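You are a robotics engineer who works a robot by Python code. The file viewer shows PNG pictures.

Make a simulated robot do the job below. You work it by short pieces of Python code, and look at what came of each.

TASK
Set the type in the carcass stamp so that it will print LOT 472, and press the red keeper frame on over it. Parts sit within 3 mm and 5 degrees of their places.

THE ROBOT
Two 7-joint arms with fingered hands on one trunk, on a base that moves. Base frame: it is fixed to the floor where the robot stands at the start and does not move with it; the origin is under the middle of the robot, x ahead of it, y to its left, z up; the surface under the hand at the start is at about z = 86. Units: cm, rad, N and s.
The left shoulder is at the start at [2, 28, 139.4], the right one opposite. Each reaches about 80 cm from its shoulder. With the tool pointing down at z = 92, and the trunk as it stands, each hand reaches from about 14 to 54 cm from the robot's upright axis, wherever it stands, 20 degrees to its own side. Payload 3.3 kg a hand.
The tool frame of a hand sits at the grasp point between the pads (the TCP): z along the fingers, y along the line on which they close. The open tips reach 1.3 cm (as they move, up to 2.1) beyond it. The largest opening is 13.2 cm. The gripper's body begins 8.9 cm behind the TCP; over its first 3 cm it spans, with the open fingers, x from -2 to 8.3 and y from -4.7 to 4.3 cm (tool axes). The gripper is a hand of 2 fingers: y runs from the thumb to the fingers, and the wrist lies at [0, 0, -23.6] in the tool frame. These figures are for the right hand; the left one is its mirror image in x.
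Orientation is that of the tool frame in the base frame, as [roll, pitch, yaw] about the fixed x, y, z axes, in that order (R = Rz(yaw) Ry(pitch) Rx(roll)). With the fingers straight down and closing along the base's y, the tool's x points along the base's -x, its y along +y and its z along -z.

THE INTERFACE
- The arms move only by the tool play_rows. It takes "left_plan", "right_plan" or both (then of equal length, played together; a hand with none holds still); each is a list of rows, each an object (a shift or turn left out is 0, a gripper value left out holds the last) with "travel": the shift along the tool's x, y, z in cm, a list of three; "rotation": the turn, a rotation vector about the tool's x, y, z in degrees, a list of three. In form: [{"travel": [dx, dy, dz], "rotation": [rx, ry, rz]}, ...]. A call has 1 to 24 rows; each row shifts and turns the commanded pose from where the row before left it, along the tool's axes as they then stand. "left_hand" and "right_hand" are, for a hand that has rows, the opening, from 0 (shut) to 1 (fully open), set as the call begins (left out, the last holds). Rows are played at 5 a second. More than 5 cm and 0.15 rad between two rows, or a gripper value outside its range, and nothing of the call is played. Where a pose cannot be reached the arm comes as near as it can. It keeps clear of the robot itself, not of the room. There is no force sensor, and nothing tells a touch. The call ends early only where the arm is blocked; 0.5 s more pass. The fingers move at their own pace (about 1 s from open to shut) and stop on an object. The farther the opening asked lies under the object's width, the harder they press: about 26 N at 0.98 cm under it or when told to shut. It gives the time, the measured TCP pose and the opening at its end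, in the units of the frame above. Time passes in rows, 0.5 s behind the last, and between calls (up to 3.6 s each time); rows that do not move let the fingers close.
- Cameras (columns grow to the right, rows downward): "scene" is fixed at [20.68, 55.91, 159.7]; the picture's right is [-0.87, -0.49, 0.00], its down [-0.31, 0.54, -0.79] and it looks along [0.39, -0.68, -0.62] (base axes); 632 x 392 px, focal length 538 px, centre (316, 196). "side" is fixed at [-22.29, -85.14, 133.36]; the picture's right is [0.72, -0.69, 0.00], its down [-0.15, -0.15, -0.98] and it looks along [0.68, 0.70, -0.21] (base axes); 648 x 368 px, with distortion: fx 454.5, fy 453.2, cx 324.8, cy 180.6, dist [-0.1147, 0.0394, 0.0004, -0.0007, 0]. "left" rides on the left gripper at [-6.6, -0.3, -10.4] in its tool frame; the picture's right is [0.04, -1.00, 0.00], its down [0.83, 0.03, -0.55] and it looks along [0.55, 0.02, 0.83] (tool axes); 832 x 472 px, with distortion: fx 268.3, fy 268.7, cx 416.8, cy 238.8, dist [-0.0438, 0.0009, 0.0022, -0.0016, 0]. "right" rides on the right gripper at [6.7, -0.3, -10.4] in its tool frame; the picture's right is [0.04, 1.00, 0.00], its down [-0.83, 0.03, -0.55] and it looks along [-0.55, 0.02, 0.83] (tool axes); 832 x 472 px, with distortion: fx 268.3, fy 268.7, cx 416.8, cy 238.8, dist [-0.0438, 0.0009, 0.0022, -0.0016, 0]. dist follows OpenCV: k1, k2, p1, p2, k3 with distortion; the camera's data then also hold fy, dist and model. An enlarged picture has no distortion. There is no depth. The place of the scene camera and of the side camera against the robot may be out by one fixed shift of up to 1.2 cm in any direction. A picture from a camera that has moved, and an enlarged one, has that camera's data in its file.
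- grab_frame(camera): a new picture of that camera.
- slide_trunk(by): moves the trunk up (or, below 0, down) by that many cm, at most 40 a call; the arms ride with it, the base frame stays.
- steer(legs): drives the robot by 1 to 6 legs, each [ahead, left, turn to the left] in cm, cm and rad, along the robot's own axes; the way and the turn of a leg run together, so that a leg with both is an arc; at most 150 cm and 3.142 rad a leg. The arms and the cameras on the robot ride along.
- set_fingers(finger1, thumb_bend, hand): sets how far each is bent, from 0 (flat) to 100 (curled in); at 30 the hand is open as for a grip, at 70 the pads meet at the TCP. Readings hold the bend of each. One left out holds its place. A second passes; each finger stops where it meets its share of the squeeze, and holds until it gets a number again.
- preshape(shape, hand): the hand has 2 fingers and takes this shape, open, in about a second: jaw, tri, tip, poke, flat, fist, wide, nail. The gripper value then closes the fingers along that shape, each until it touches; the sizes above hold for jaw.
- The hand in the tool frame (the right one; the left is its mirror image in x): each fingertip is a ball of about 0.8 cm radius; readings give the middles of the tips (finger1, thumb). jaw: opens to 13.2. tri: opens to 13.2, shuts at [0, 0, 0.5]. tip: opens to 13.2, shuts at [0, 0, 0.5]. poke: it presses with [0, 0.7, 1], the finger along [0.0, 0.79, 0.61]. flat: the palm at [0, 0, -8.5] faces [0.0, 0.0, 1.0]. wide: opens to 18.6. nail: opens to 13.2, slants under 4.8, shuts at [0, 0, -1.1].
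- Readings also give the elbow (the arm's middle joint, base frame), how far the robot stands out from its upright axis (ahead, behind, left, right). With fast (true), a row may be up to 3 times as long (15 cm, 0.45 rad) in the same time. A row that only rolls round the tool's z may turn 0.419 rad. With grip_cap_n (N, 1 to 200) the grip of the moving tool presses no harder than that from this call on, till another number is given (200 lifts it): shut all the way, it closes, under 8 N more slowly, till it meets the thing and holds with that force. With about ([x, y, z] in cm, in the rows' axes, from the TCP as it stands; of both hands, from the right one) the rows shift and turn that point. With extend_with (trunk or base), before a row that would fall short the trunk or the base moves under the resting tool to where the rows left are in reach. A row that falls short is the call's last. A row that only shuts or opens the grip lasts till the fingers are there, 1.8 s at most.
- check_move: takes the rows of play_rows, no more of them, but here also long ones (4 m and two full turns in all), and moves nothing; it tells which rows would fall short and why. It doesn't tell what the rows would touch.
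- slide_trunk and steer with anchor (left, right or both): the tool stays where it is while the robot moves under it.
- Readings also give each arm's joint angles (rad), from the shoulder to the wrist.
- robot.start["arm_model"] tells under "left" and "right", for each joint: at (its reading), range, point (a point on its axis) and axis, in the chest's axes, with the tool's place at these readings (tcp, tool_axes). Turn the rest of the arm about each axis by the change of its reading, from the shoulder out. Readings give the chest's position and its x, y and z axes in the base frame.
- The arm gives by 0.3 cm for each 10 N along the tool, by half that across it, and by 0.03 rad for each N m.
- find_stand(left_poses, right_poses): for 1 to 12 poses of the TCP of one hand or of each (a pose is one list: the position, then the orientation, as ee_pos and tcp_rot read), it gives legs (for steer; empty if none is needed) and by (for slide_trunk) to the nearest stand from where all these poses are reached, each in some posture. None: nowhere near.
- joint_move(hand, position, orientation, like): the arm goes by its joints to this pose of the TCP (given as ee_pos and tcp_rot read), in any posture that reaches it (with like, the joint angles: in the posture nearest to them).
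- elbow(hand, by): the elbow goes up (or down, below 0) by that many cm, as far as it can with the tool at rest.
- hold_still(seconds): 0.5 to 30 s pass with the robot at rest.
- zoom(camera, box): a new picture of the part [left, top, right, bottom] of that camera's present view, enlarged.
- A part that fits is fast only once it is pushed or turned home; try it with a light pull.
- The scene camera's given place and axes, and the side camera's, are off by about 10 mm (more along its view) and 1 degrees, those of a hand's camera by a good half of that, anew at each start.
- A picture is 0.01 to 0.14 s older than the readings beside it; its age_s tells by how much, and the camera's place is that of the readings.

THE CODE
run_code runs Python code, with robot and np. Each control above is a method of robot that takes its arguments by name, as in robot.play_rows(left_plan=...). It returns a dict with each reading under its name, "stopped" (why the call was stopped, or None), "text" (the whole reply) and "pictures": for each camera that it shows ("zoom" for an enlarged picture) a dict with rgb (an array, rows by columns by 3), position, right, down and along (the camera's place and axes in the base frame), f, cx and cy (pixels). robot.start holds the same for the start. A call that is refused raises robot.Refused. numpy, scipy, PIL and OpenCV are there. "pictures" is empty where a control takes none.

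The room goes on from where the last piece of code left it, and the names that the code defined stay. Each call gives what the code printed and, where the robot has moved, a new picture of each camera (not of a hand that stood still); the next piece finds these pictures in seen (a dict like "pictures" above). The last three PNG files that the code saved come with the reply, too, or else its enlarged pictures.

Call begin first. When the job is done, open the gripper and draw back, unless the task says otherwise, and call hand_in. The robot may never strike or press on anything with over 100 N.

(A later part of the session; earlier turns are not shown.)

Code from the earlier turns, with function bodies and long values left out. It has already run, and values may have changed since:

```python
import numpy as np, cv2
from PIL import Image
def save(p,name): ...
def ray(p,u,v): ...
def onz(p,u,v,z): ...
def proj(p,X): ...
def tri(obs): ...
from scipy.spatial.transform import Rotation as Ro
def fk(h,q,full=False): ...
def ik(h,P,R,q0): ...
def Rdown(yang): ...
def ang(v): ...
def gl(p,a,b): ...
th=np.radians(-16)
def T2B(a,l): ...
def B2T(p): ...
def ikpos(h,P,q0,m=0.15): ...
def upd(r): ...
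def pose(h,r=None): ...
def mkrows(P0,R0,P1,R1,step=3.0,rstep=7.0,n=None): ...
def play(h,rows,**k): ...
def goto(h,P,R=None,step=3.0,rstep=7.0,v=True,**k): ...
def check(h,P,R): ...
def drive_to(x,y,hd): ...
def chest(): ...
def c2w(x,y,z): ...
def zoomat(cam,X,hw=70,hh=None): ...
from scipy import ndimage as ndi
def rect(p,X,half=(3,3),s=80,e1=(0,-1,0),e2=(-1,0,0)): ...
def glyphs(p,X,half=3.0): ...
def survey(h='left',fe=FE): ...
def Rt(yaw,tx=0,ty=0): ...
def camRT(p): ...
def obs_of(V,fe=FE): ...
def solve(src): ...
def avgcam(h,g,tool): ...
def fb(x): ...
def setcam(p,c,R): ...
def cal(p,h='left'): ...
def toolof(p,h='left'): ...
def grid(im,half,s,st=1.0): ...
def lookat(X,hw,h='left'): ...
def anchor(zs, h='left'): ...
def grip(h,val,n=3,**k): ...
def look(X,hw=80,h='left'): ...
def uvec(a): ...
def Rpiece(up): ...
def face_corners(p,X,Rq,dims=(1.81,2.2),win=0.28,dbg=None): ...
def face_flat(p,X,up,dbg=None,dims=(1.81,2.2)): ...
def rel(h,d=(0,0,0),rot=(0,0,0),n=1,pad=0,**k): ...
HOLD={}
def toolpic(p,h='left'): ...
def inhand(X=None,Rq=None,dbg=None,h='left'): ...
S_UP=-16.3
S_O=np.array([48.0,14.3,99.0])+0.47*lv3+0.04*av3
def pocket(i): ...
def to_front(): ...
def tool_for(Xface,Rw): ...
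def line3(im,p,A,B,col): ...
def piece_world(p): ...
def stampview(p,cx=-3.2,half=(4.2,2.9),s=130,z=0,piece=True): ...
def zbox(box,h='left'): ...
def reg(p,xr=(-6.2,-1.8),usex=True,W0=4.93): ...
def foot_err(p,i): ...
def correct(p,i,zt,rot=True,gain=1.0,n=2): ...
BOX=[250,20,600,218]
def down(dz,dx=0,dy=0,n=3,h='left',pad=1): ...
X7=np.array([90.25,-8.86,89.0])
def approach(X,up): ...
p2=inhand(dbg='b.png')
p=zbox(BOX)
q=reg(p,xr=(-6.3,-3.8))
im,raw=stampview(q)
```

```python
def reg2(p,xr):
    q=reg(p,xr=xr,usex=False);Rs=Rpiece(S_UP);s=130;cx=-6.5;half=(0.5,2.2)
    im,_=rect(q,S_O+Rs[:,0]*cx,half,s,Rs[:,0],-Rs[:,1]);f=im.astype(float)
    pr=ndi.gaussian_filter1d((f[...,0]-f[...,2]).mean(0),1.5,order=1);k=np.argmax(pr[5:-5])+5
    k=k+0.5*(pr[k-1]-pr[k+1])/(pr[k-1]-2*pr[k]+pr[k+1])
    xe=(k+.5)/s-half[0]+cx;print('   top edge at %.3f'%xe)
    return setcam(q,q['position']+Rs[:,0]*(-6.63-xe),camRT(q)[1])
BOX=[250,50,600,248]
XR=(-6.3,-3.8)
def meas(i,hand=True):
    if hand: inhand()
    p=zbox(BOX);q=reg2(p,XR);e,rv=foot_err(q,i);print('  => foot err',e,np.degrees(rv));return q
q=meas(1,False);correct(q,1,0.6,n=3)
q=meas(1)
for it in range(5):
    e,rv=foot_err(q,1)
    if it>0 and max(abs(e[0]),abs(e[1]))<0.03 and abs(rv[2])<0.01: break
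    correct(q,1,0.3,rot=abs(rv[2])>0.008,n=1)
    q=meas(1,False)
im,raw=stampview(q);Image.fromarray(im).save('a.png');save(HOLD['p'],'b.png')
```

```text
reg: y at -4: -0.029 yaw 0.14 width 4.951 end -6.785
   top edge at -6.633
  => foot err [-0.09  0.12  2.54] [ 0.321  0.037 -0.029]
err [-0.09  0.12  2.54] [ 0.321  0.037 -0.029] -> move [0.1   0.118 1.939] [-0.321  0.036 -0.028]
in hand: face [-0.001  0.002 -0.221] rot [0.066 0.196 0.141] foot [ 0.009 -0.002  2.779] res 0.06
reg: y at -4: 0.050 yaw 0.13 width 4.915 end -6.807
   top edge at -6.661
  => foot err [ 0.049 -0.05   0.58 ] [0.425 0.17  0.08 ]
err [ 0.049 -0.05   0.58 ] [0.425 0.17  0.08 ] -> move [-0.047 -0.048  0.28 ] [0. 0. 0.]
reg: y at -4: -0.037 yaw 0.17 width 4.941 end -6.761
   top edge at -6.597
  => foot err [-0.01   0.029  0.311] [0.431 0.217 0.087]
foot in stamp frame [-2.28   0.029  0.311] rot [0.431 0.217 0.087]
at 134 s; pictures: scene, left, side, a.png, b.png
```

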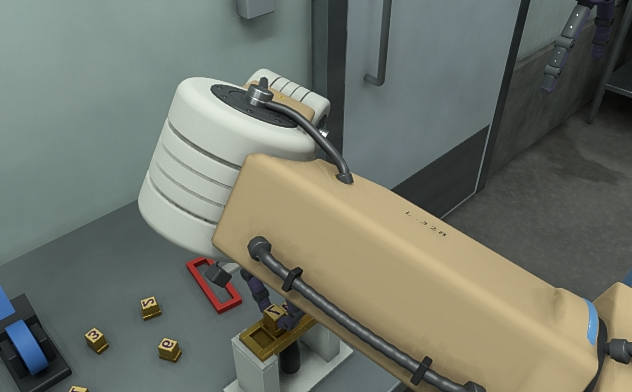

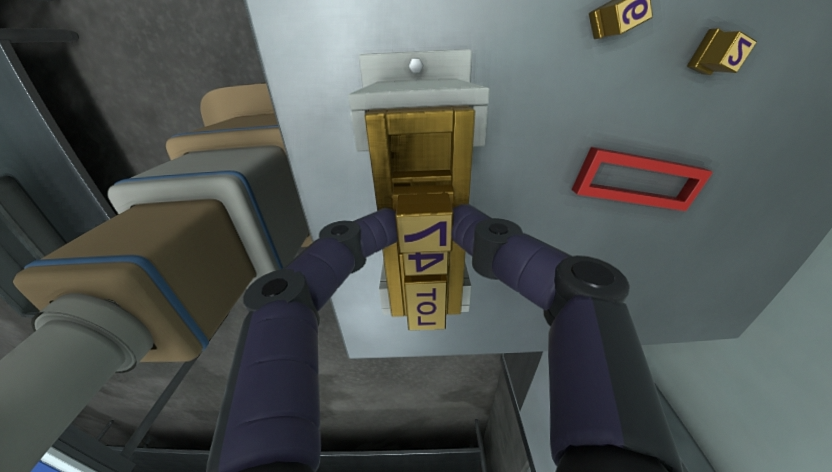

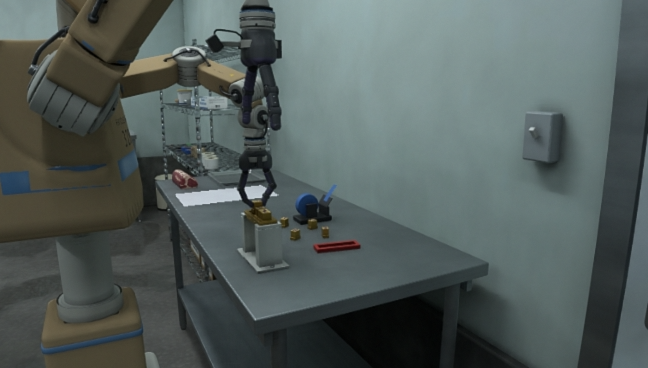

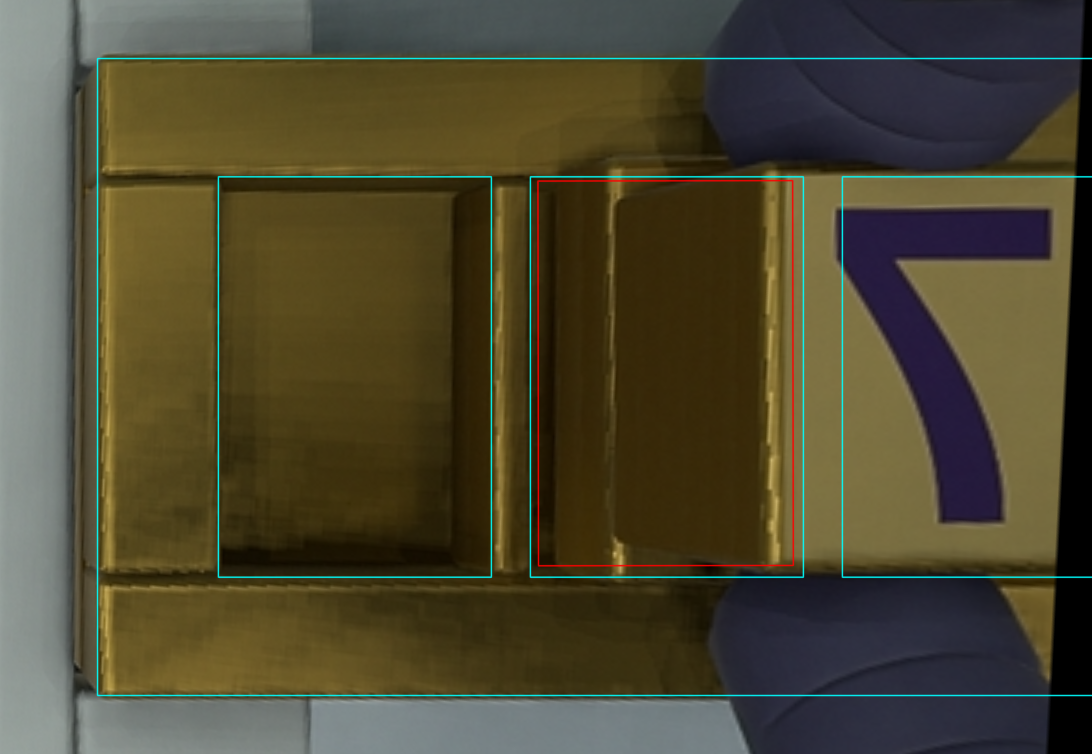

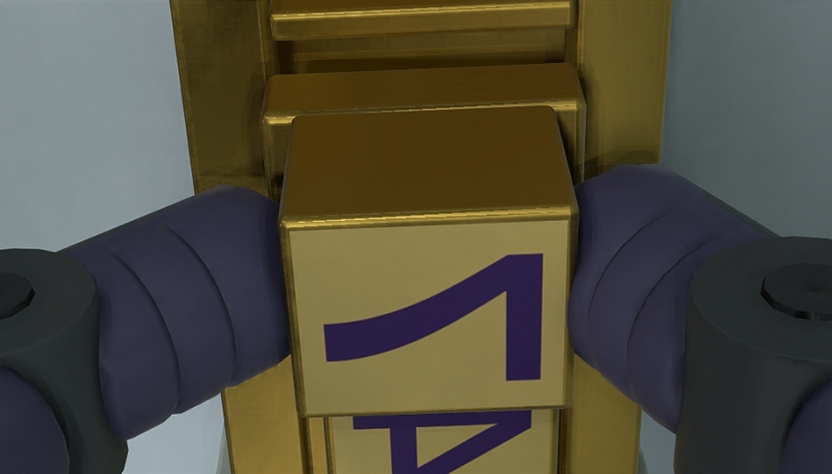

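```python
def insert(i,q):
    X0=HOLD['X'].copy();R0=HOLD['R'].copy()
    for zt in [-0.25,-0.65,-1.05]:
        e,rv=foot_err(q,i)
        down(e[2]-zt,-e[0]*.6,-e[1]*.6)
        q=meas(i);e,rv=foot_err(q,i)
        tilt=np.degrees(np.linalg.norm(Ro.from_matrix(HOLD['R']@R0.T).as_rotvec()))
        if e[2]>zt+0.2 or tilt>2 or abs(HOLD['X'][2]-X0[2])>0.1: print('CHECK',tilt);break
    save(HOLD['p'],'a.png');return q
q=insert(1,q)
```

```text
in hand: face [-0.001  0.002 -0.22 ] rot [0.047 0.264 0.14 ] foot [ 0.013 -0.001  2.78 ] res 0.03
reg: y at -4: 0.036 yaw 0.15 width 4.922 end -6.864
   top edge at -6.697
  => foot err [-0.028 -0.014 -0.237] [0.468 0.119 0.103]
in hand: face [-0.     0.002 -0.22 ] rot [0.07  0.207 0.141] foot [ 0.011 -0.002  2.78 ] res 0.02
reg: y at -4: 0.041 yaw 0.10 width 4.919 end -6.817
   top edge at -6.650
  => foot err [ 0.012  0.017 -0.647] [0.482 0.165 0.163]
in hand: face [-0.003 -0.005 -0.222] rot [-0.05   0.607  0.155] foot [ 0.029 -0.003  2.778] res 0.1
reg: y at -4: 0.008 yaw 0.11 width 4.910 end -6.774
   top edge at -6.605
  => foot err [ 0.018 -0.036 -1.021] [ 0.316 -0.234  0.107]
at 137 s; pictures: scene, left, side, a.png
```

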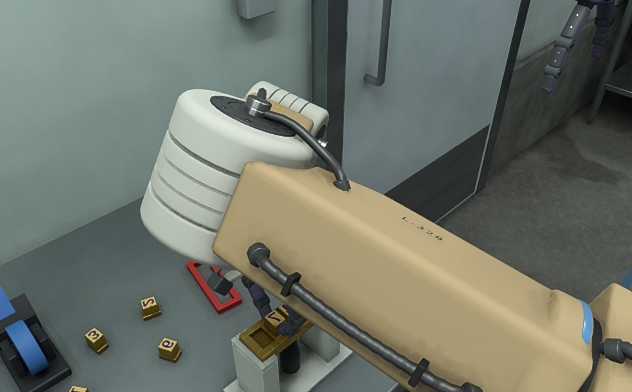

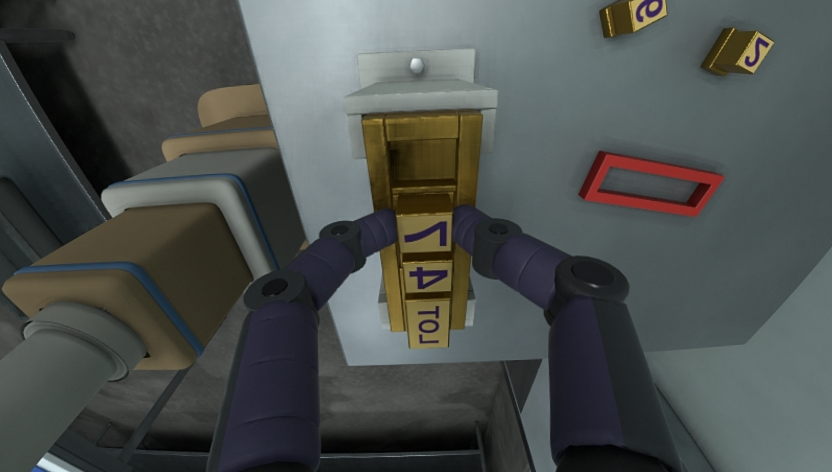

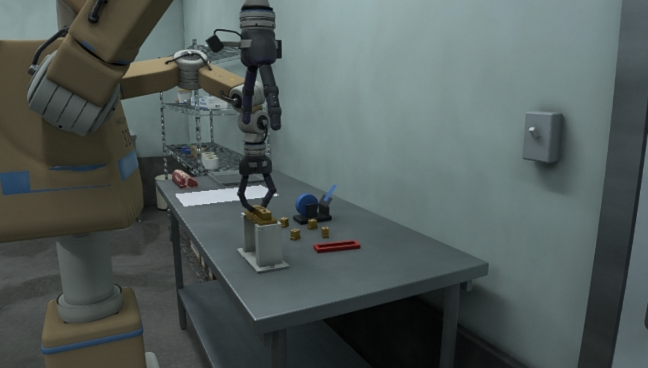

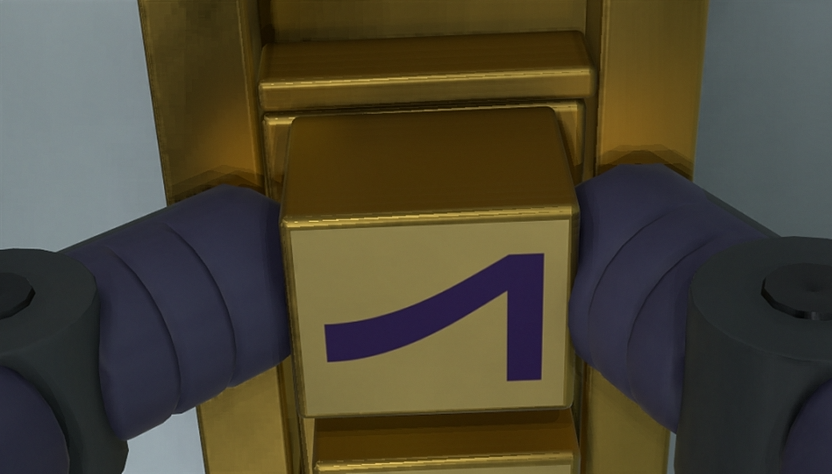

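```python
def release(i):
    grip('left',0.22,n=4);grip('left',0.36,n=3)
    down(-5,n=4)
    p=look(pocket(i)+[0,0,2],70);c,u=face_flat(p,pocket(i)+[0,0,2],S_UP);print((c-pocket(i))@Rpiece(S_UP))
    save(look(pocket(i)+[0,0,1.5],130),'a.png')
release(1)
P,R=pose('left');goto('left',P+[0,0,5],R)
goto('left',c2w(34,44,111),Rt(250))
drive_to(*T2B(-31.5,-31.5),th);drive_to(*T2B(16,-30.5),th)
X2=np.array([74.75,16.77,89.0])
goto('left',c2w(27,57,109),Rt(340))
upd(robot.slide_trunk(by=-9))
print(check('left',X2+[0,0,8],Rt(56)))
```

```text
gap 2.88 [[0.05, 2.18, 0.57], [-0.01, -2.31, 0.53]] [62.0, 61.0]
gap 4.75 [[0.02, 3.28, 0.49], [-0.08, -3.14, 0.54]] [56.0, 56.0]
face centre [ 48.767  17.053 101.   ] up -16.02 -16.17 dims 1.805 2.199
[-0.117 -0.074  2.   ]
left at [ 48.68  16.84 110.62] err [-0.12 -0.15 -0.2 ] rot err [0. 0. 0.] gap 4.75 q [ 2.037  0.304 -2.065  1.487 -1.265  0.454 -0.424]
left at [ 45.57  42.18 110.97] err [ 0.314  0.11  -0.03 ] rot err [-0.204  0.379  0.119] gap 4.75 q [ 2.339  1.045 -2.311  1.861 -1.421  0.33   0.635]
base [-11.88, -34.6, -0.277] [-31.282 -31.961]
base [34.11, -46.3, -0.273] [ 16.151 -30.531]
left at [ 77.15  -5.41 109.82] err [ 1.671 -6.719  0.82 ] rot err [  0.137   0.16  -41.18 ] gap 4.75 q [ 2.536  1.229 -2.52   1.822 -1.485  0.264  1.237]
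left hand would fall short: row 1, 2, 3, 4, 5, 6, 7, 8, 9, 10, 11, 12 (row 1: joint 3, 5 at its end (1 is at the shoulder); short by 1.6 cm and 0.122 rad; another posture of the arm reaches the last pose; with extend_with the robot looks for a place from which the rows are in reach)
left fingertips at the last pose, as now bent (base frame): [[76.5, 19.4, 96.3], [73.0, 14.1, 96.4]]
at 157 s; pictures: scene, right, left, side, a.png
```

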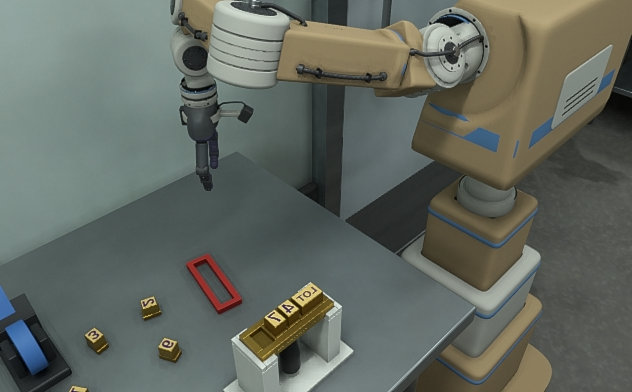

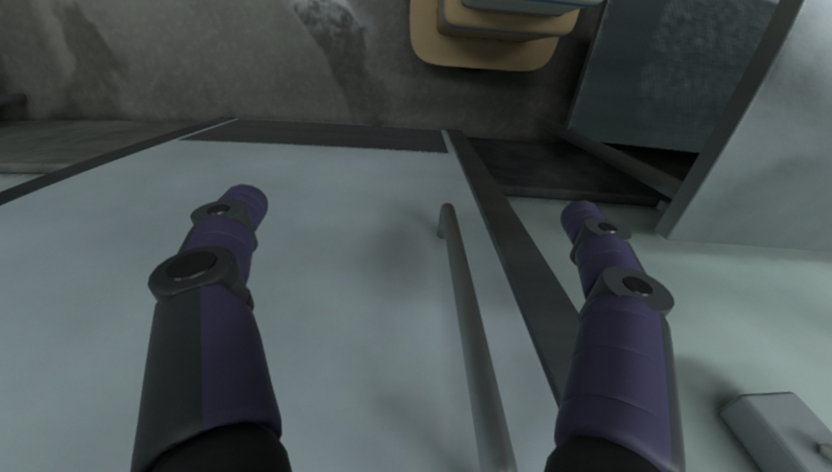

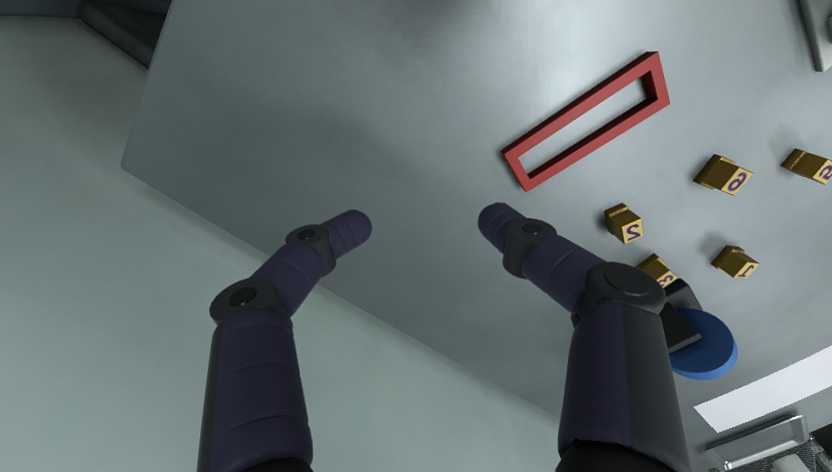

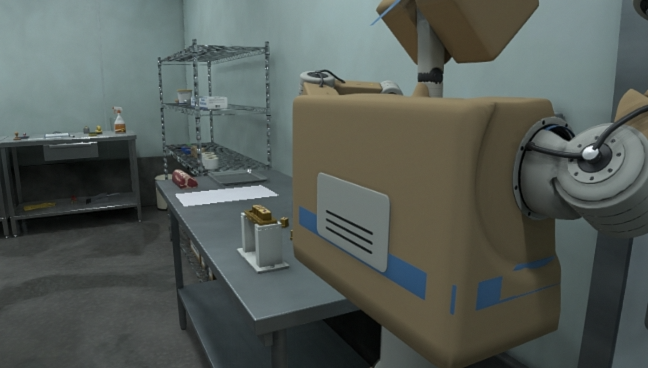

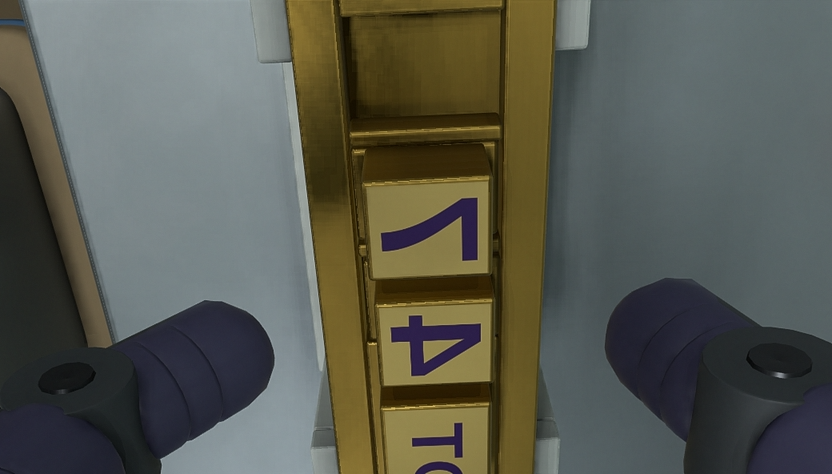

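```python
P,R=pose('left');print(P,ang(R[:,1]))
goto('left',[P[0],P[1],94],R)
print(check('left',X2+[0,0,4.5],Rt(56)))
```

```text
[ 77.27  -5.52 100.8 ] -61.180222904919596
left at [77.28 -5.39 93.92] err [ 0.01  0.13 -0.08] rot err [ 0.045  0.156 -0.   ] gap 4.75 q [ 2.295  1.276 -2.487  1.822 -1.307  0.126  1.248]
left hand would fall short: row 7, 8, 9, 10 (row 7: joint 3, 5 at its end (1 is at the shoulder); short by 1.9 cm and 0.175 rad; another posture of the arm reaches the last pose; with extend_with the robot looks for a place from which the rows are in reach)
left fingertips at the last pose, as now bent (base frame): [[76.5, 19.3, 92.9], [73.0, 14.0, 92.9]]
at 158 s; pictures: scene, left, side
```

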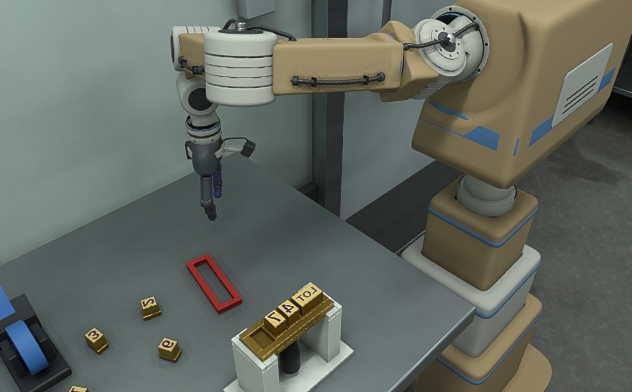

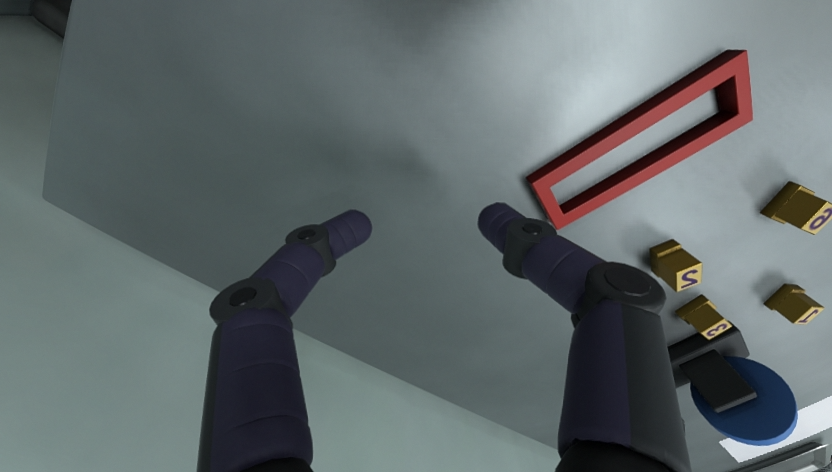

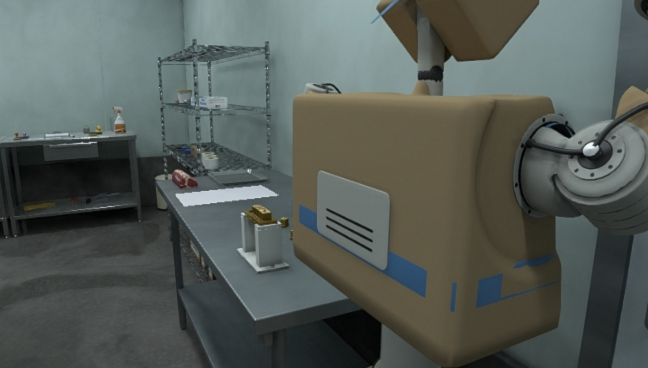

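```python
def path_rows(h,W,step=3.0,rstep=7.0):
    P0,R0=pose(h);rows=[]
    for P,R in W:
        P=np.array(P,float);rows+=mkrows(P0,R0,P,R,step,rstep);P0,R0=P,R
    return rows
def lean(R,dirang,deg):
    ax=np.cross([0,0,-1.],uvec(dirang));return Ro.from_rotvec(ax*np.radians(deg)).as_matrix()@R
for ld,dg in [(50,15),(50,25),(-16,15),(100,15),(164,15)]:
    W=[([76,5,95],lean(Rt(355),ld,dg)),(X2+[0,0,5.5],lean(Rt(56),ld,dg)),(X2+[0,0,4.5],Rt(56)),(X2+[0,0,-.3],Rt(56))]
    rows=path_rows('left',W,5,12);print(ld,dg,len(rows),robot.check_move(left_plan=rows)['text'][:200])
```

```text
50 15 14 left hand would fall short: row 3, 4, 5, 6, 7, 8, 9, 10, 11, 12, 13 (row 3: joint 3, 5 at its end (1 is at the shoulder); short by 0.6 cm and 0.052 rad; another posture of the arm reaches the last pos
50 25 16 left hand would fall short: row 3, 4, 5, 6, 7, 8, 9, 10, 11, 12, 13, 14, 15 (row 3: joint 3, 5 at its end (1 is at the shoulder); short by 0.4 cm and 0.035 rad; another posture of the arm reaches the 
-16 15 14 left hand would fall short: row 3, 4, 5, 6, 7, 8, 9, 10, 11, 12, 13 (row 3: joint 3, 5 at its end (1 is at the shoulder); short by 1.6 cm and 0.157 rad; another posture of the arm reaches the last pos
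100 15 14 left hand would fall short: row 5, 6, 7, 8, 9, 10, 11, 12 (row 5: joint 3, 5 at its end (1 is at the shoulder); short by 2.2 cm and 0.209 rad; another posture of the arm reaches the last pose; with ex
164 15 14 left hand would fall short: row 5, 6, 7, 8, 9, 10, 11 (row 5: joint 3, 5 at its end (1 is at the shoulder); short by 0.5 cm and 0.052 rad; another posture of the arm reaches the last pose; with extend
at 158 s; pictures: scene, side
```

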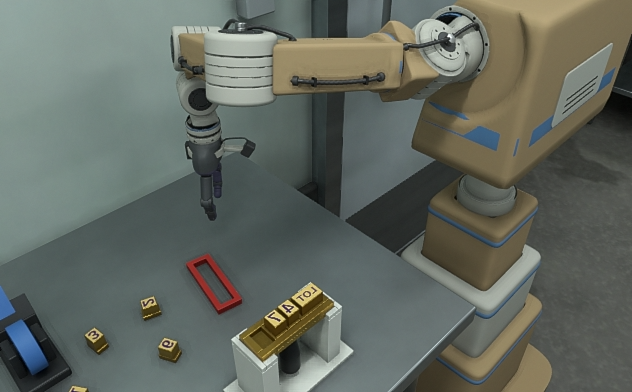

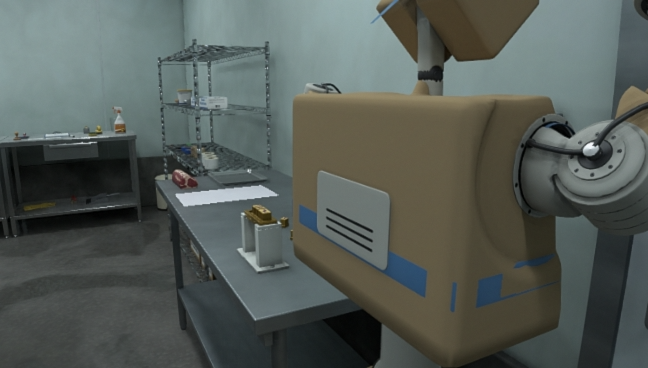

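```python
r=upd(robot.slide_trunk(by=4,anchor='left'));print(pose('left')[0],r['left_joint angles'],r['chest position'])
for ld,dg in [(0,0),(200,8),(230,12)]:
    W=[([76,5,93.5],lean(Rt(355),ld,dg)),(X2+[0,0,4.5],lean(Rt(56),ld,dg)),(X2+[0,0,4.5],Rt(56)),(X2+[0,0,-.3],Rt(56))]
    rows=path_rows('left',W,5,12);print(ld,dg,len(rows),robot.check_move(left_plan=rows)['text'][:200])
```

```text
[77.3  -5.34 93.92] [2.169, 1.257, -2.512, 1.789, -1.171, 0.087, 1.244] [34.65, -46.09, 128.17]
0 0 13 every row is in reach
left fingertips at the last pose, as now bent (base frame): [[76.6, 19.4, 88.1], [73.0, 14.1, 88.1]]
200 8 13 left hand would fall short: row 12, 13 (row 12: joint 4, 5 at its end (1 is at the shoulder); short by 0.1 cm and 0.052 rad; another posture of the arm reaches the last pose; with extend_with the robo
230 12 14 left hand would fall short: row 10, 11 (row 10: joint 3 at its end (1 is at the shoulder); short by 1.6 cm and 0.14 rad; another posture of the arm reaches the last pose; with extend_with the robot lo
at 159 s; pictures: scene, right, side
```

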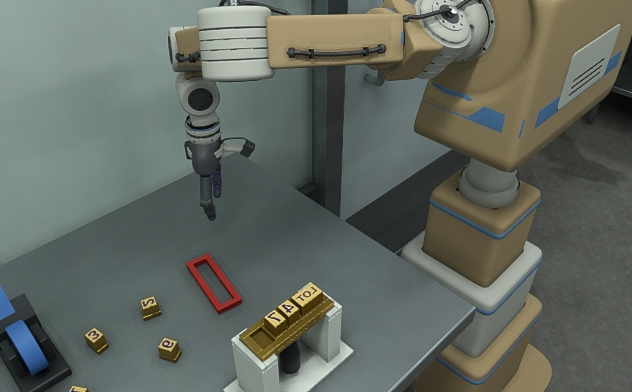

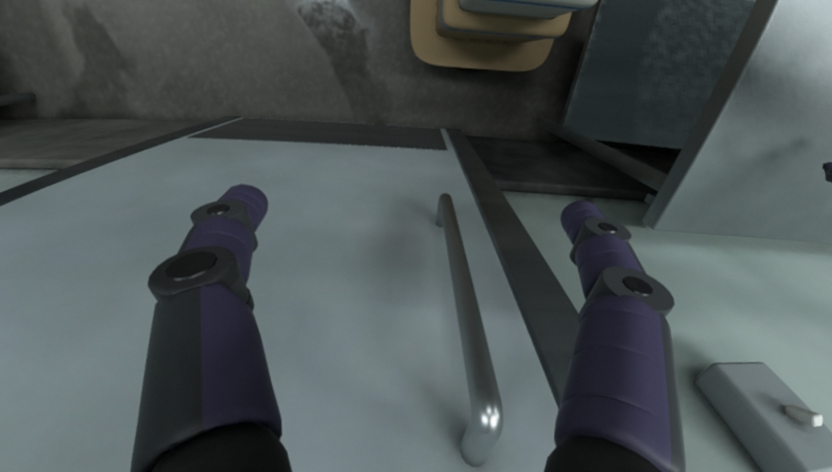

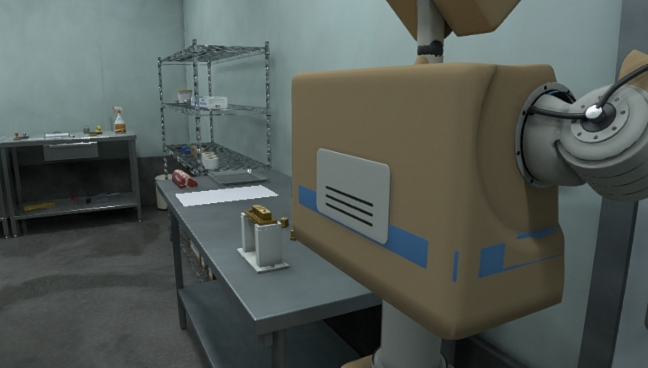

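```python
FR=[look([70,6.5,87],130)]
goto('left',[76,5,93.5],Rt(355),step=2)
FR.append(look([70,6.5,87],230))
goto('left',X2+[0,0,4.5],Rt(56),step=2)
c2,u2=approach(X2,-124)
```

```text
left at [75.86  4.68 93.4 ] err [-0.14 -0.32 -0.1 ] rot err [-0.044  0.153 -0.03 ] gap 4.75 q [ 2.086  1.489 -2.293  1.503 -1.356  0.054  1.761]
left at [75.   17.19 93.55] err [0.25 0.42 0.05] rot err [-0.027  0.226 -0.01 ] gap 4.75 q [ 1.894  1.419 -2.255  0.845 -1.316  0.281  2.265]
left at [74.8  16.75 93.28] err [ 0.05 -0.02 -0.22] rot err [ 0.201 -0.274 -0.125] gap 4.75 q [ 1.922  1.459 -2.232  0.916 -1.326  0.22   2.293]
face centre [74.744 16.77  89.   ] up -123.44 237.23 dims 1.825 2.22
face centre [74.745 16.77  89.   ] up -123.5 237.27 dims 1.825 2.218
left at [74.6  16.68 91.12] err [-0.145 -0.09   0.12 ] rot err [-0.171 -0.094 -0.266] gap 4.75 q [ 1.806  1.442 -2.25   0.915 -1.215  0.298  2.351]
face centre [74.688 16.704 89.   ] up -123.17 236.54 dims 1.834 2.206
left at [74.6  16.63 88.83] err [-0.088 -0.074  0.08 ] rot err [ 0.066  0.162 -0.008] gap 4.75 q [ 1.682  1.407 -2.26   0.911 -1.094  0.358  2.423]
in hand: face [-0.122  0.045 -0.445] rot [ 0.618  0.146 -0.315] foot [-0.114  0.013  2.554] res 0.39
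in hand: face [-0.124  0.045 -0.45 ] rot [ 0.394  0.003 -0.254] foot [-0.124  0.024  2.55 ] res 0.46
at 166 s; pictures: scene, left, side, a.png, b.png
```

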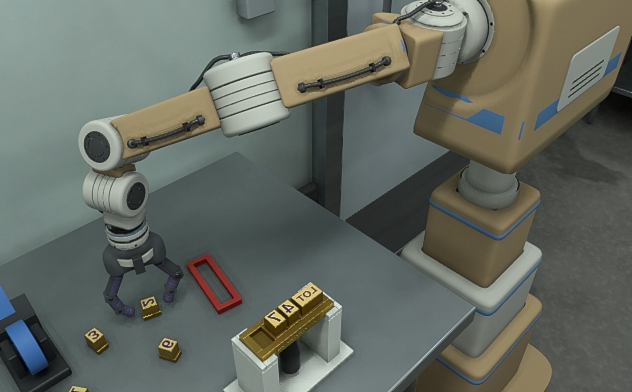

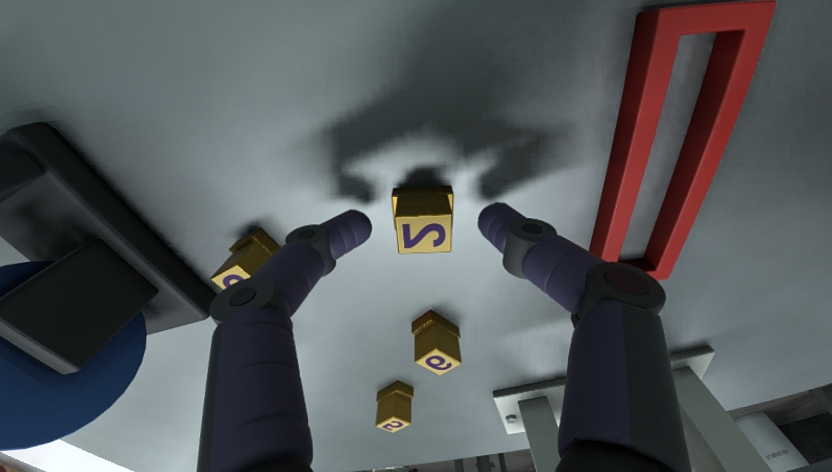

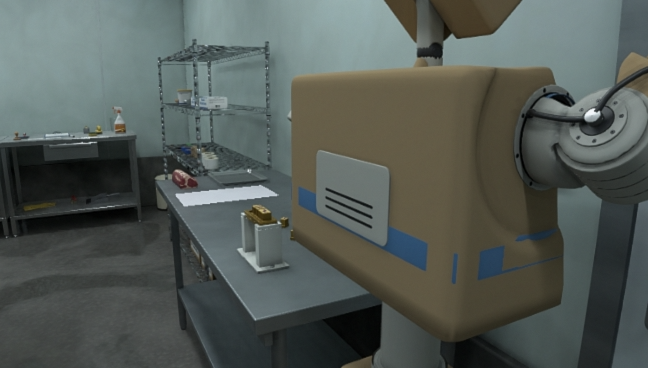

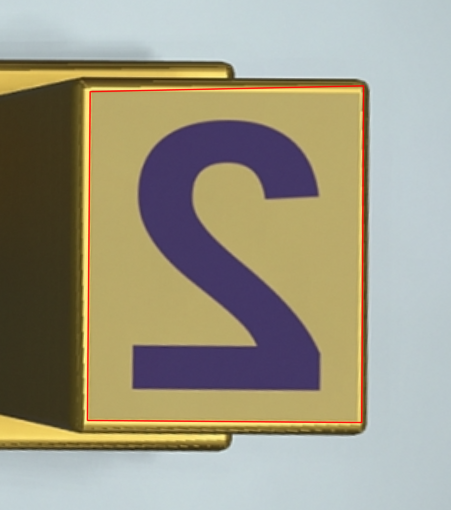

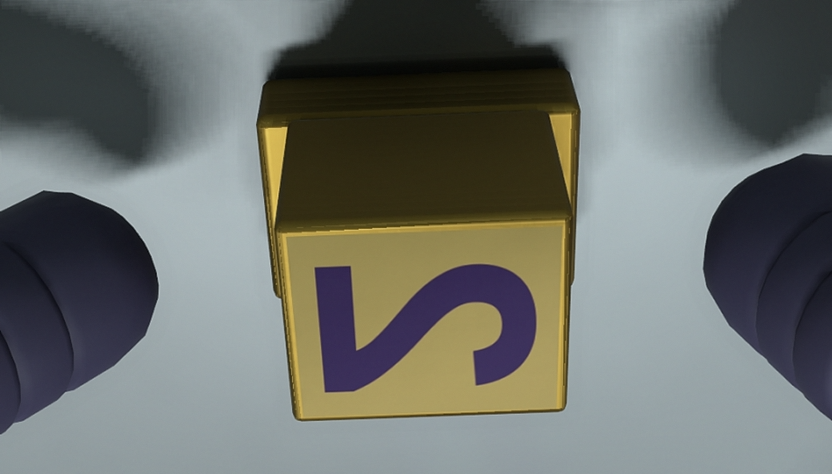

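```python
rel('left',(0.02,0.09,0.04),(0,0,0),pad=1)
grip('left',0.25);grip('left',0.0,n=6,grip_cap_n=20)
rel('left',(0,0,-5.5),n=5)
p2=inhand();save(p2,'a.png')
W=[([76,5,94],Rt(355)),([78,-6,95],Rt(290)),(c2w(37,42,100),Rt(200))]
print(robot.check_move(left_plan=path_rows('left',W,5,12))['text'])
```

```text
gap 3.35 [[0.07, 2.44, 0.53], [-0.04, -2.48, 0.44]] [60.0, 60.0]
gap 2.01 [[-0.04, 1.78, 0.5], [-0.03, -1.62, 0.3]] [64.0, 65.0]
in hand: face [-0.092  0.101 -0.507] rot [ 0.67   0.192 -0.52 ] foot [-0.083  0.066  2.492] res 0.84
every row is in reach
left fingertips at the last pose, as now bent (base frame): [[79.5, -16.5, 99.4], [82.7, -15.3, 99.5]]
at 171 s; pictures: scene, left, side, a.png
```

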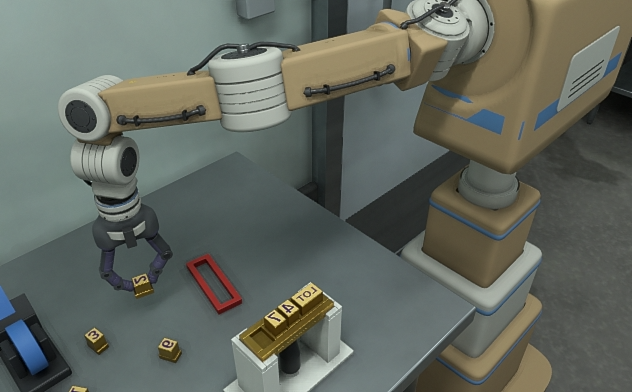

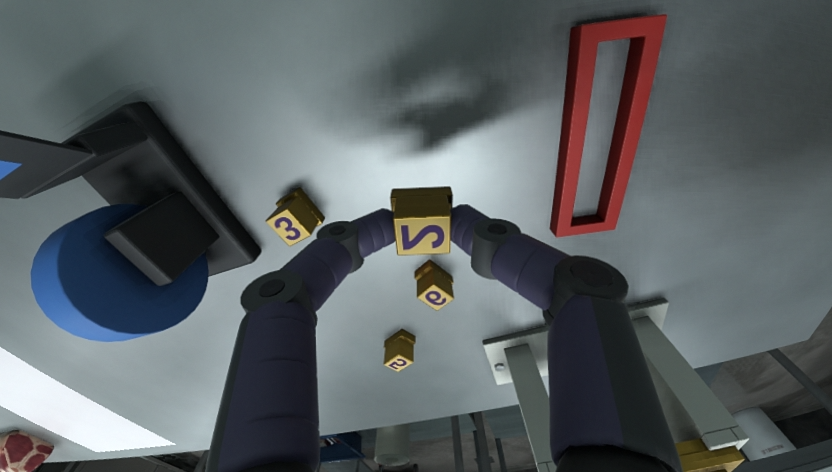

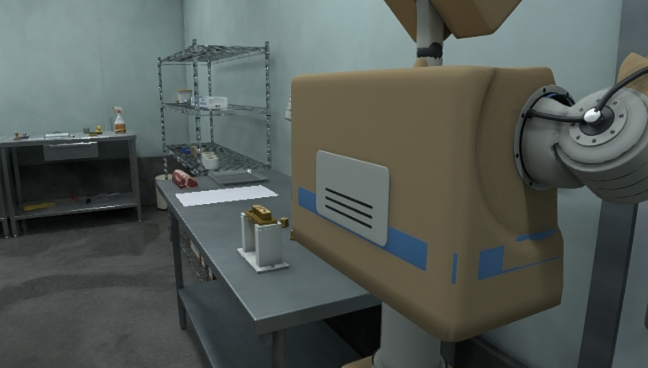

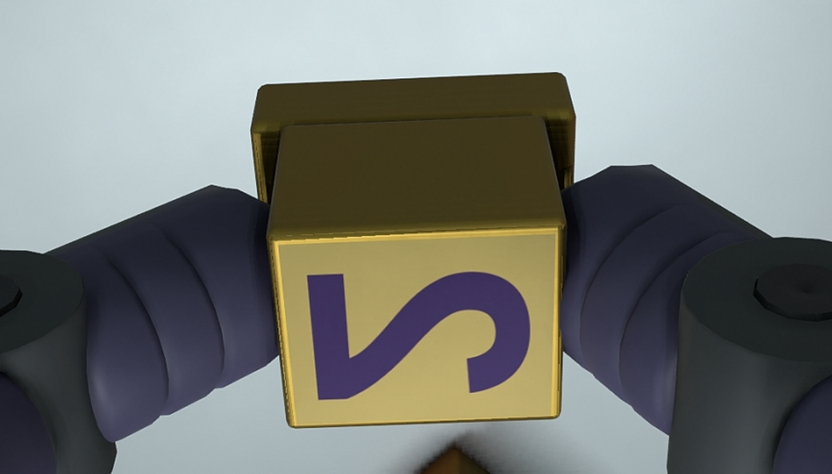

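```python
for P,R in W: goto('left',P,R,step=2.5)
upd(robot.slide_trunk(by=5))
goto('left',c2w(38,38,111),Rt(175))
assert pose('left')[0][2]>110
inhand()
drive_to(*T2B(-31.5,-31.5),th);drive_to(*T2B(-31.5,14),th)
inhand()
goto('left',*tool_for(pocket(2)+[0,0,11],Rpiece(S_UP)))
goto('left',*tool_for(pocket(2)+[0,0,5.6],Rpiece(S_UP)),step=1.5)
inhand(dbg='b.png');p=zbox(BOX);im,raw=stampview(p);Image.fromarray(im).save('a.png');print(foot_err(p,2))
```

```text
left at [75.95  4.85 94.06] err [-0.05 -0.15  0.06] rot err [0.174 0.02  0.485] gap 2.01 q [ 1.916  1.506 -2.063  1.506 -1.414  0.028  1.761]
left at [78.24 -6.05 94.94] err [ 0.24 -0.05 -0.06] rot err [-0.109  0.204 -0.462] gap 2.01 q [ 1.892  1.302 -2.072  1.747 -1.358  0.047  1.045]
left at [ 80.9  -15.71  99.93] err [-0.154  0.111 -0.07 ] rot err [0.003 0.159 0.157] gap 2.01 q [ 2.051  0.991 -2.155  1.791 -1.337  0.202 -0.197]
left at [ 80.94 -19.99 111.01] err [ 0.002 -0.047  0.01 ] rot err [-0.054  0.039 -0.054] gap 2.01 q [ 2.196  0.85  -2.159  1.798 -1.384  0.361 -0.524]
in hand: face [ 0.109  0.107 -0.234] rot [ 0.843 -0.673 -0.169] foot [0.074 0.063 2.766] res 0.31
base [-11.5, -34.5, -0.271] [-30.945 -31.76 ]
base [0.02, 9.66, -0.252] [-32.043  13.865]
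in hand: face [0.399 0.16  0.212] rot [-0.318  3.472  0.349] foot [0.581 0.178 3.206] res 0.84
left at [ 49.67  19.72 110.13] err [-0.068  0.17  -0.106] rot err [ 0.072  0.166 -0.159] gap 2.01 q [ 2.047  0.255 -2.135  1.401 -1.276  0.485 -0.513]
left at [ 49.77  19.46 104.84] err [ 0.032 -0.09   0.004] rot err [ 0.088  0.221 -0.156] gap 2.01 q [ 1.925  0.246 -2.152  1.382 -1.204  0.389 -0.49 ]
in hand: face [ 0.094  0.086 -0.251] rot [ 0.436 -0.467 -0.145] foot [0.069 0.063 2.749] res 0.12
foot in stamp frame [-5.043  0.257  3.079] rot [0.529 3.987 0.333]
(array([-0.373,  0.257,  3.079]), array([0.009, 0.07 , 0.006]))
at 191 s; pictures: scene, right, left, side, b.png, a.png
```

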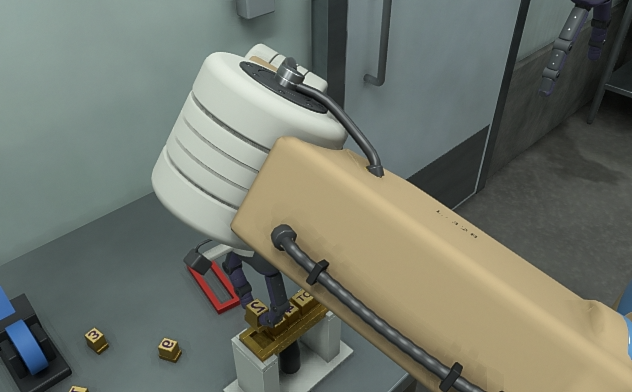

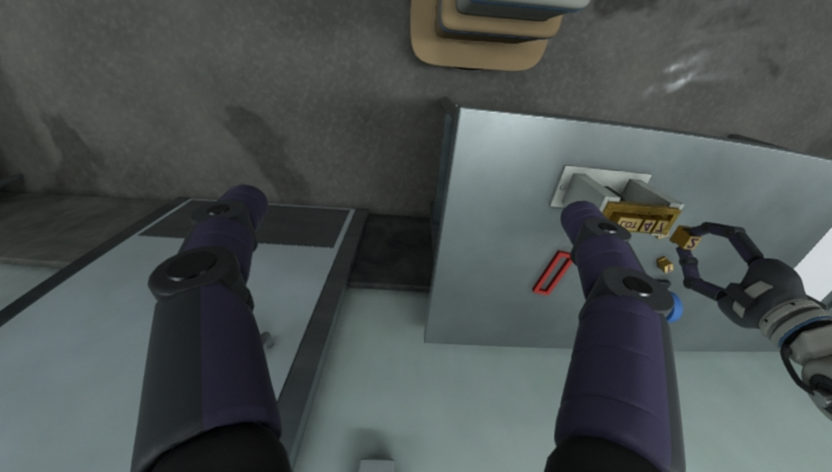

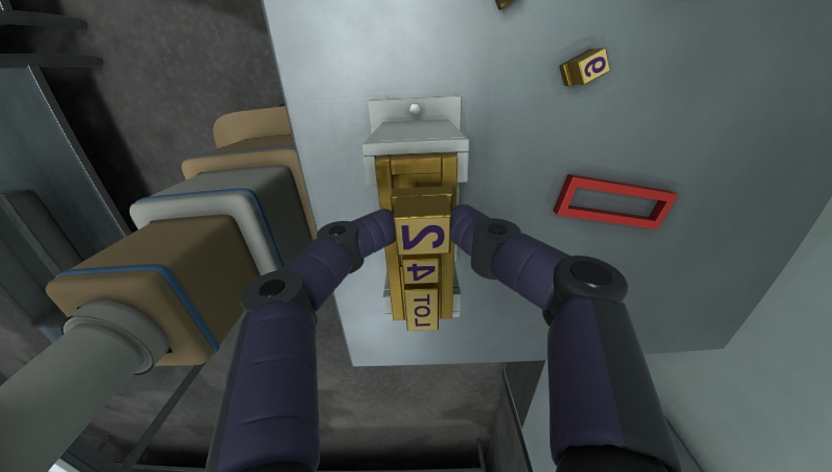

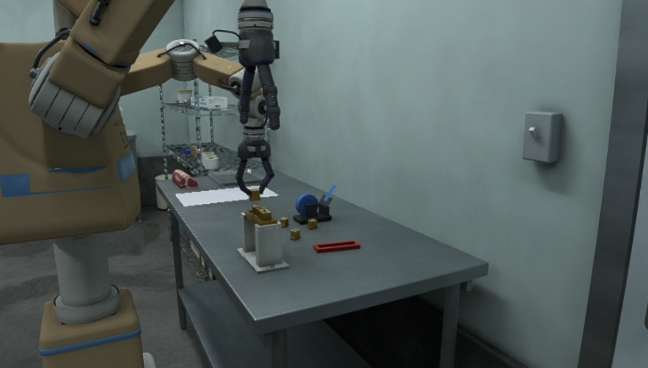

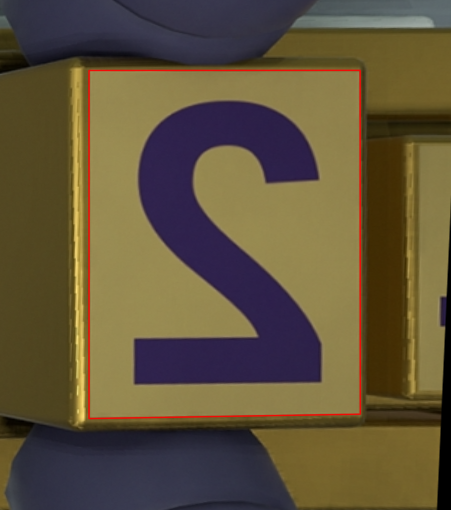

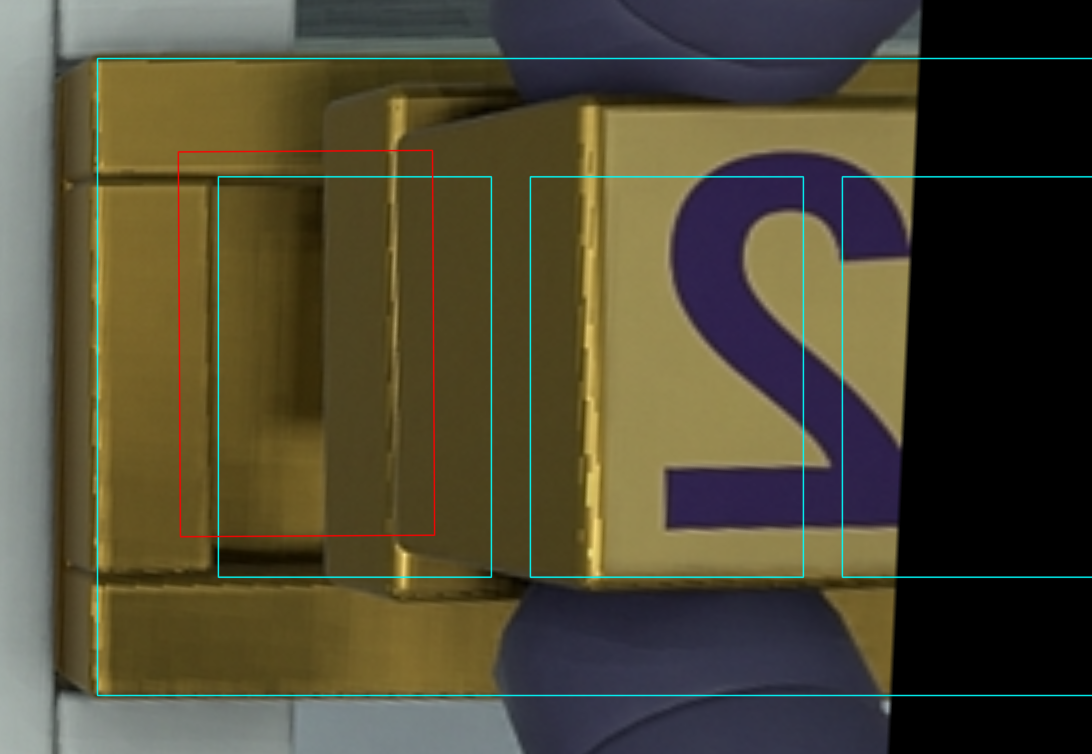

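```python
goto('left',*tool_for(pocket(2)+[0,0,5.4],Rpiece(S_UP)),step=1.5)
XR=(-6.45,-4.9);BOX=[290,100,560,253]
q=meas(2);correct(q,2,0.7,n=3,rot=False)
q=meas(2)
im,raw=stampview(q);Image.fromarray(im).save('a.png');save(HOLD['p'],'b.png')
```

```text
left at [ 49.67  19.35 104.17] err [0.085 0.063 0.022] rot err [-0.139 -0.508  0.45 ] gap 2.01 q [ 1.908  0.312 -2.128  1.419 -1.159  0.377 -0.496]
in hand: face [ 0.098  0.085 -0.246] rot [ 0.229 -0.464 -0.083] foot [0.074 0.073 2.754] res 0.09
reg: y at -4: 0.017 yaw 0.06 width 4.939 end -7.003
   top edge at -6.658
  => foot err [0.027 0.064 2.46 ] [0.354 0.006 0.296]
err [0.027 0.064 2.46 ] [0.354 0.006 0.296] -> move [-0.042  0.068  1.759] [0. 0. 0.]
in hand: face [ 0.101  0.085 -0.244] rot [ 0.164 -0.467 -0.055] foot [0.076 0.076 2.756] res 0.02
reg: y at -4: -0.022 yaw 0.08 width 4.936 end -7.066
   top edge at -6.693
  => foot err [ 0.119 -0.036  0.671] [0.292 0.06  0.294]
foot in stamp frame [-4.551 -0.036  0.671] rot [0.292 0.06  0.294]
at 193 s; pictures: scene, left, side, a.png, b.png
```

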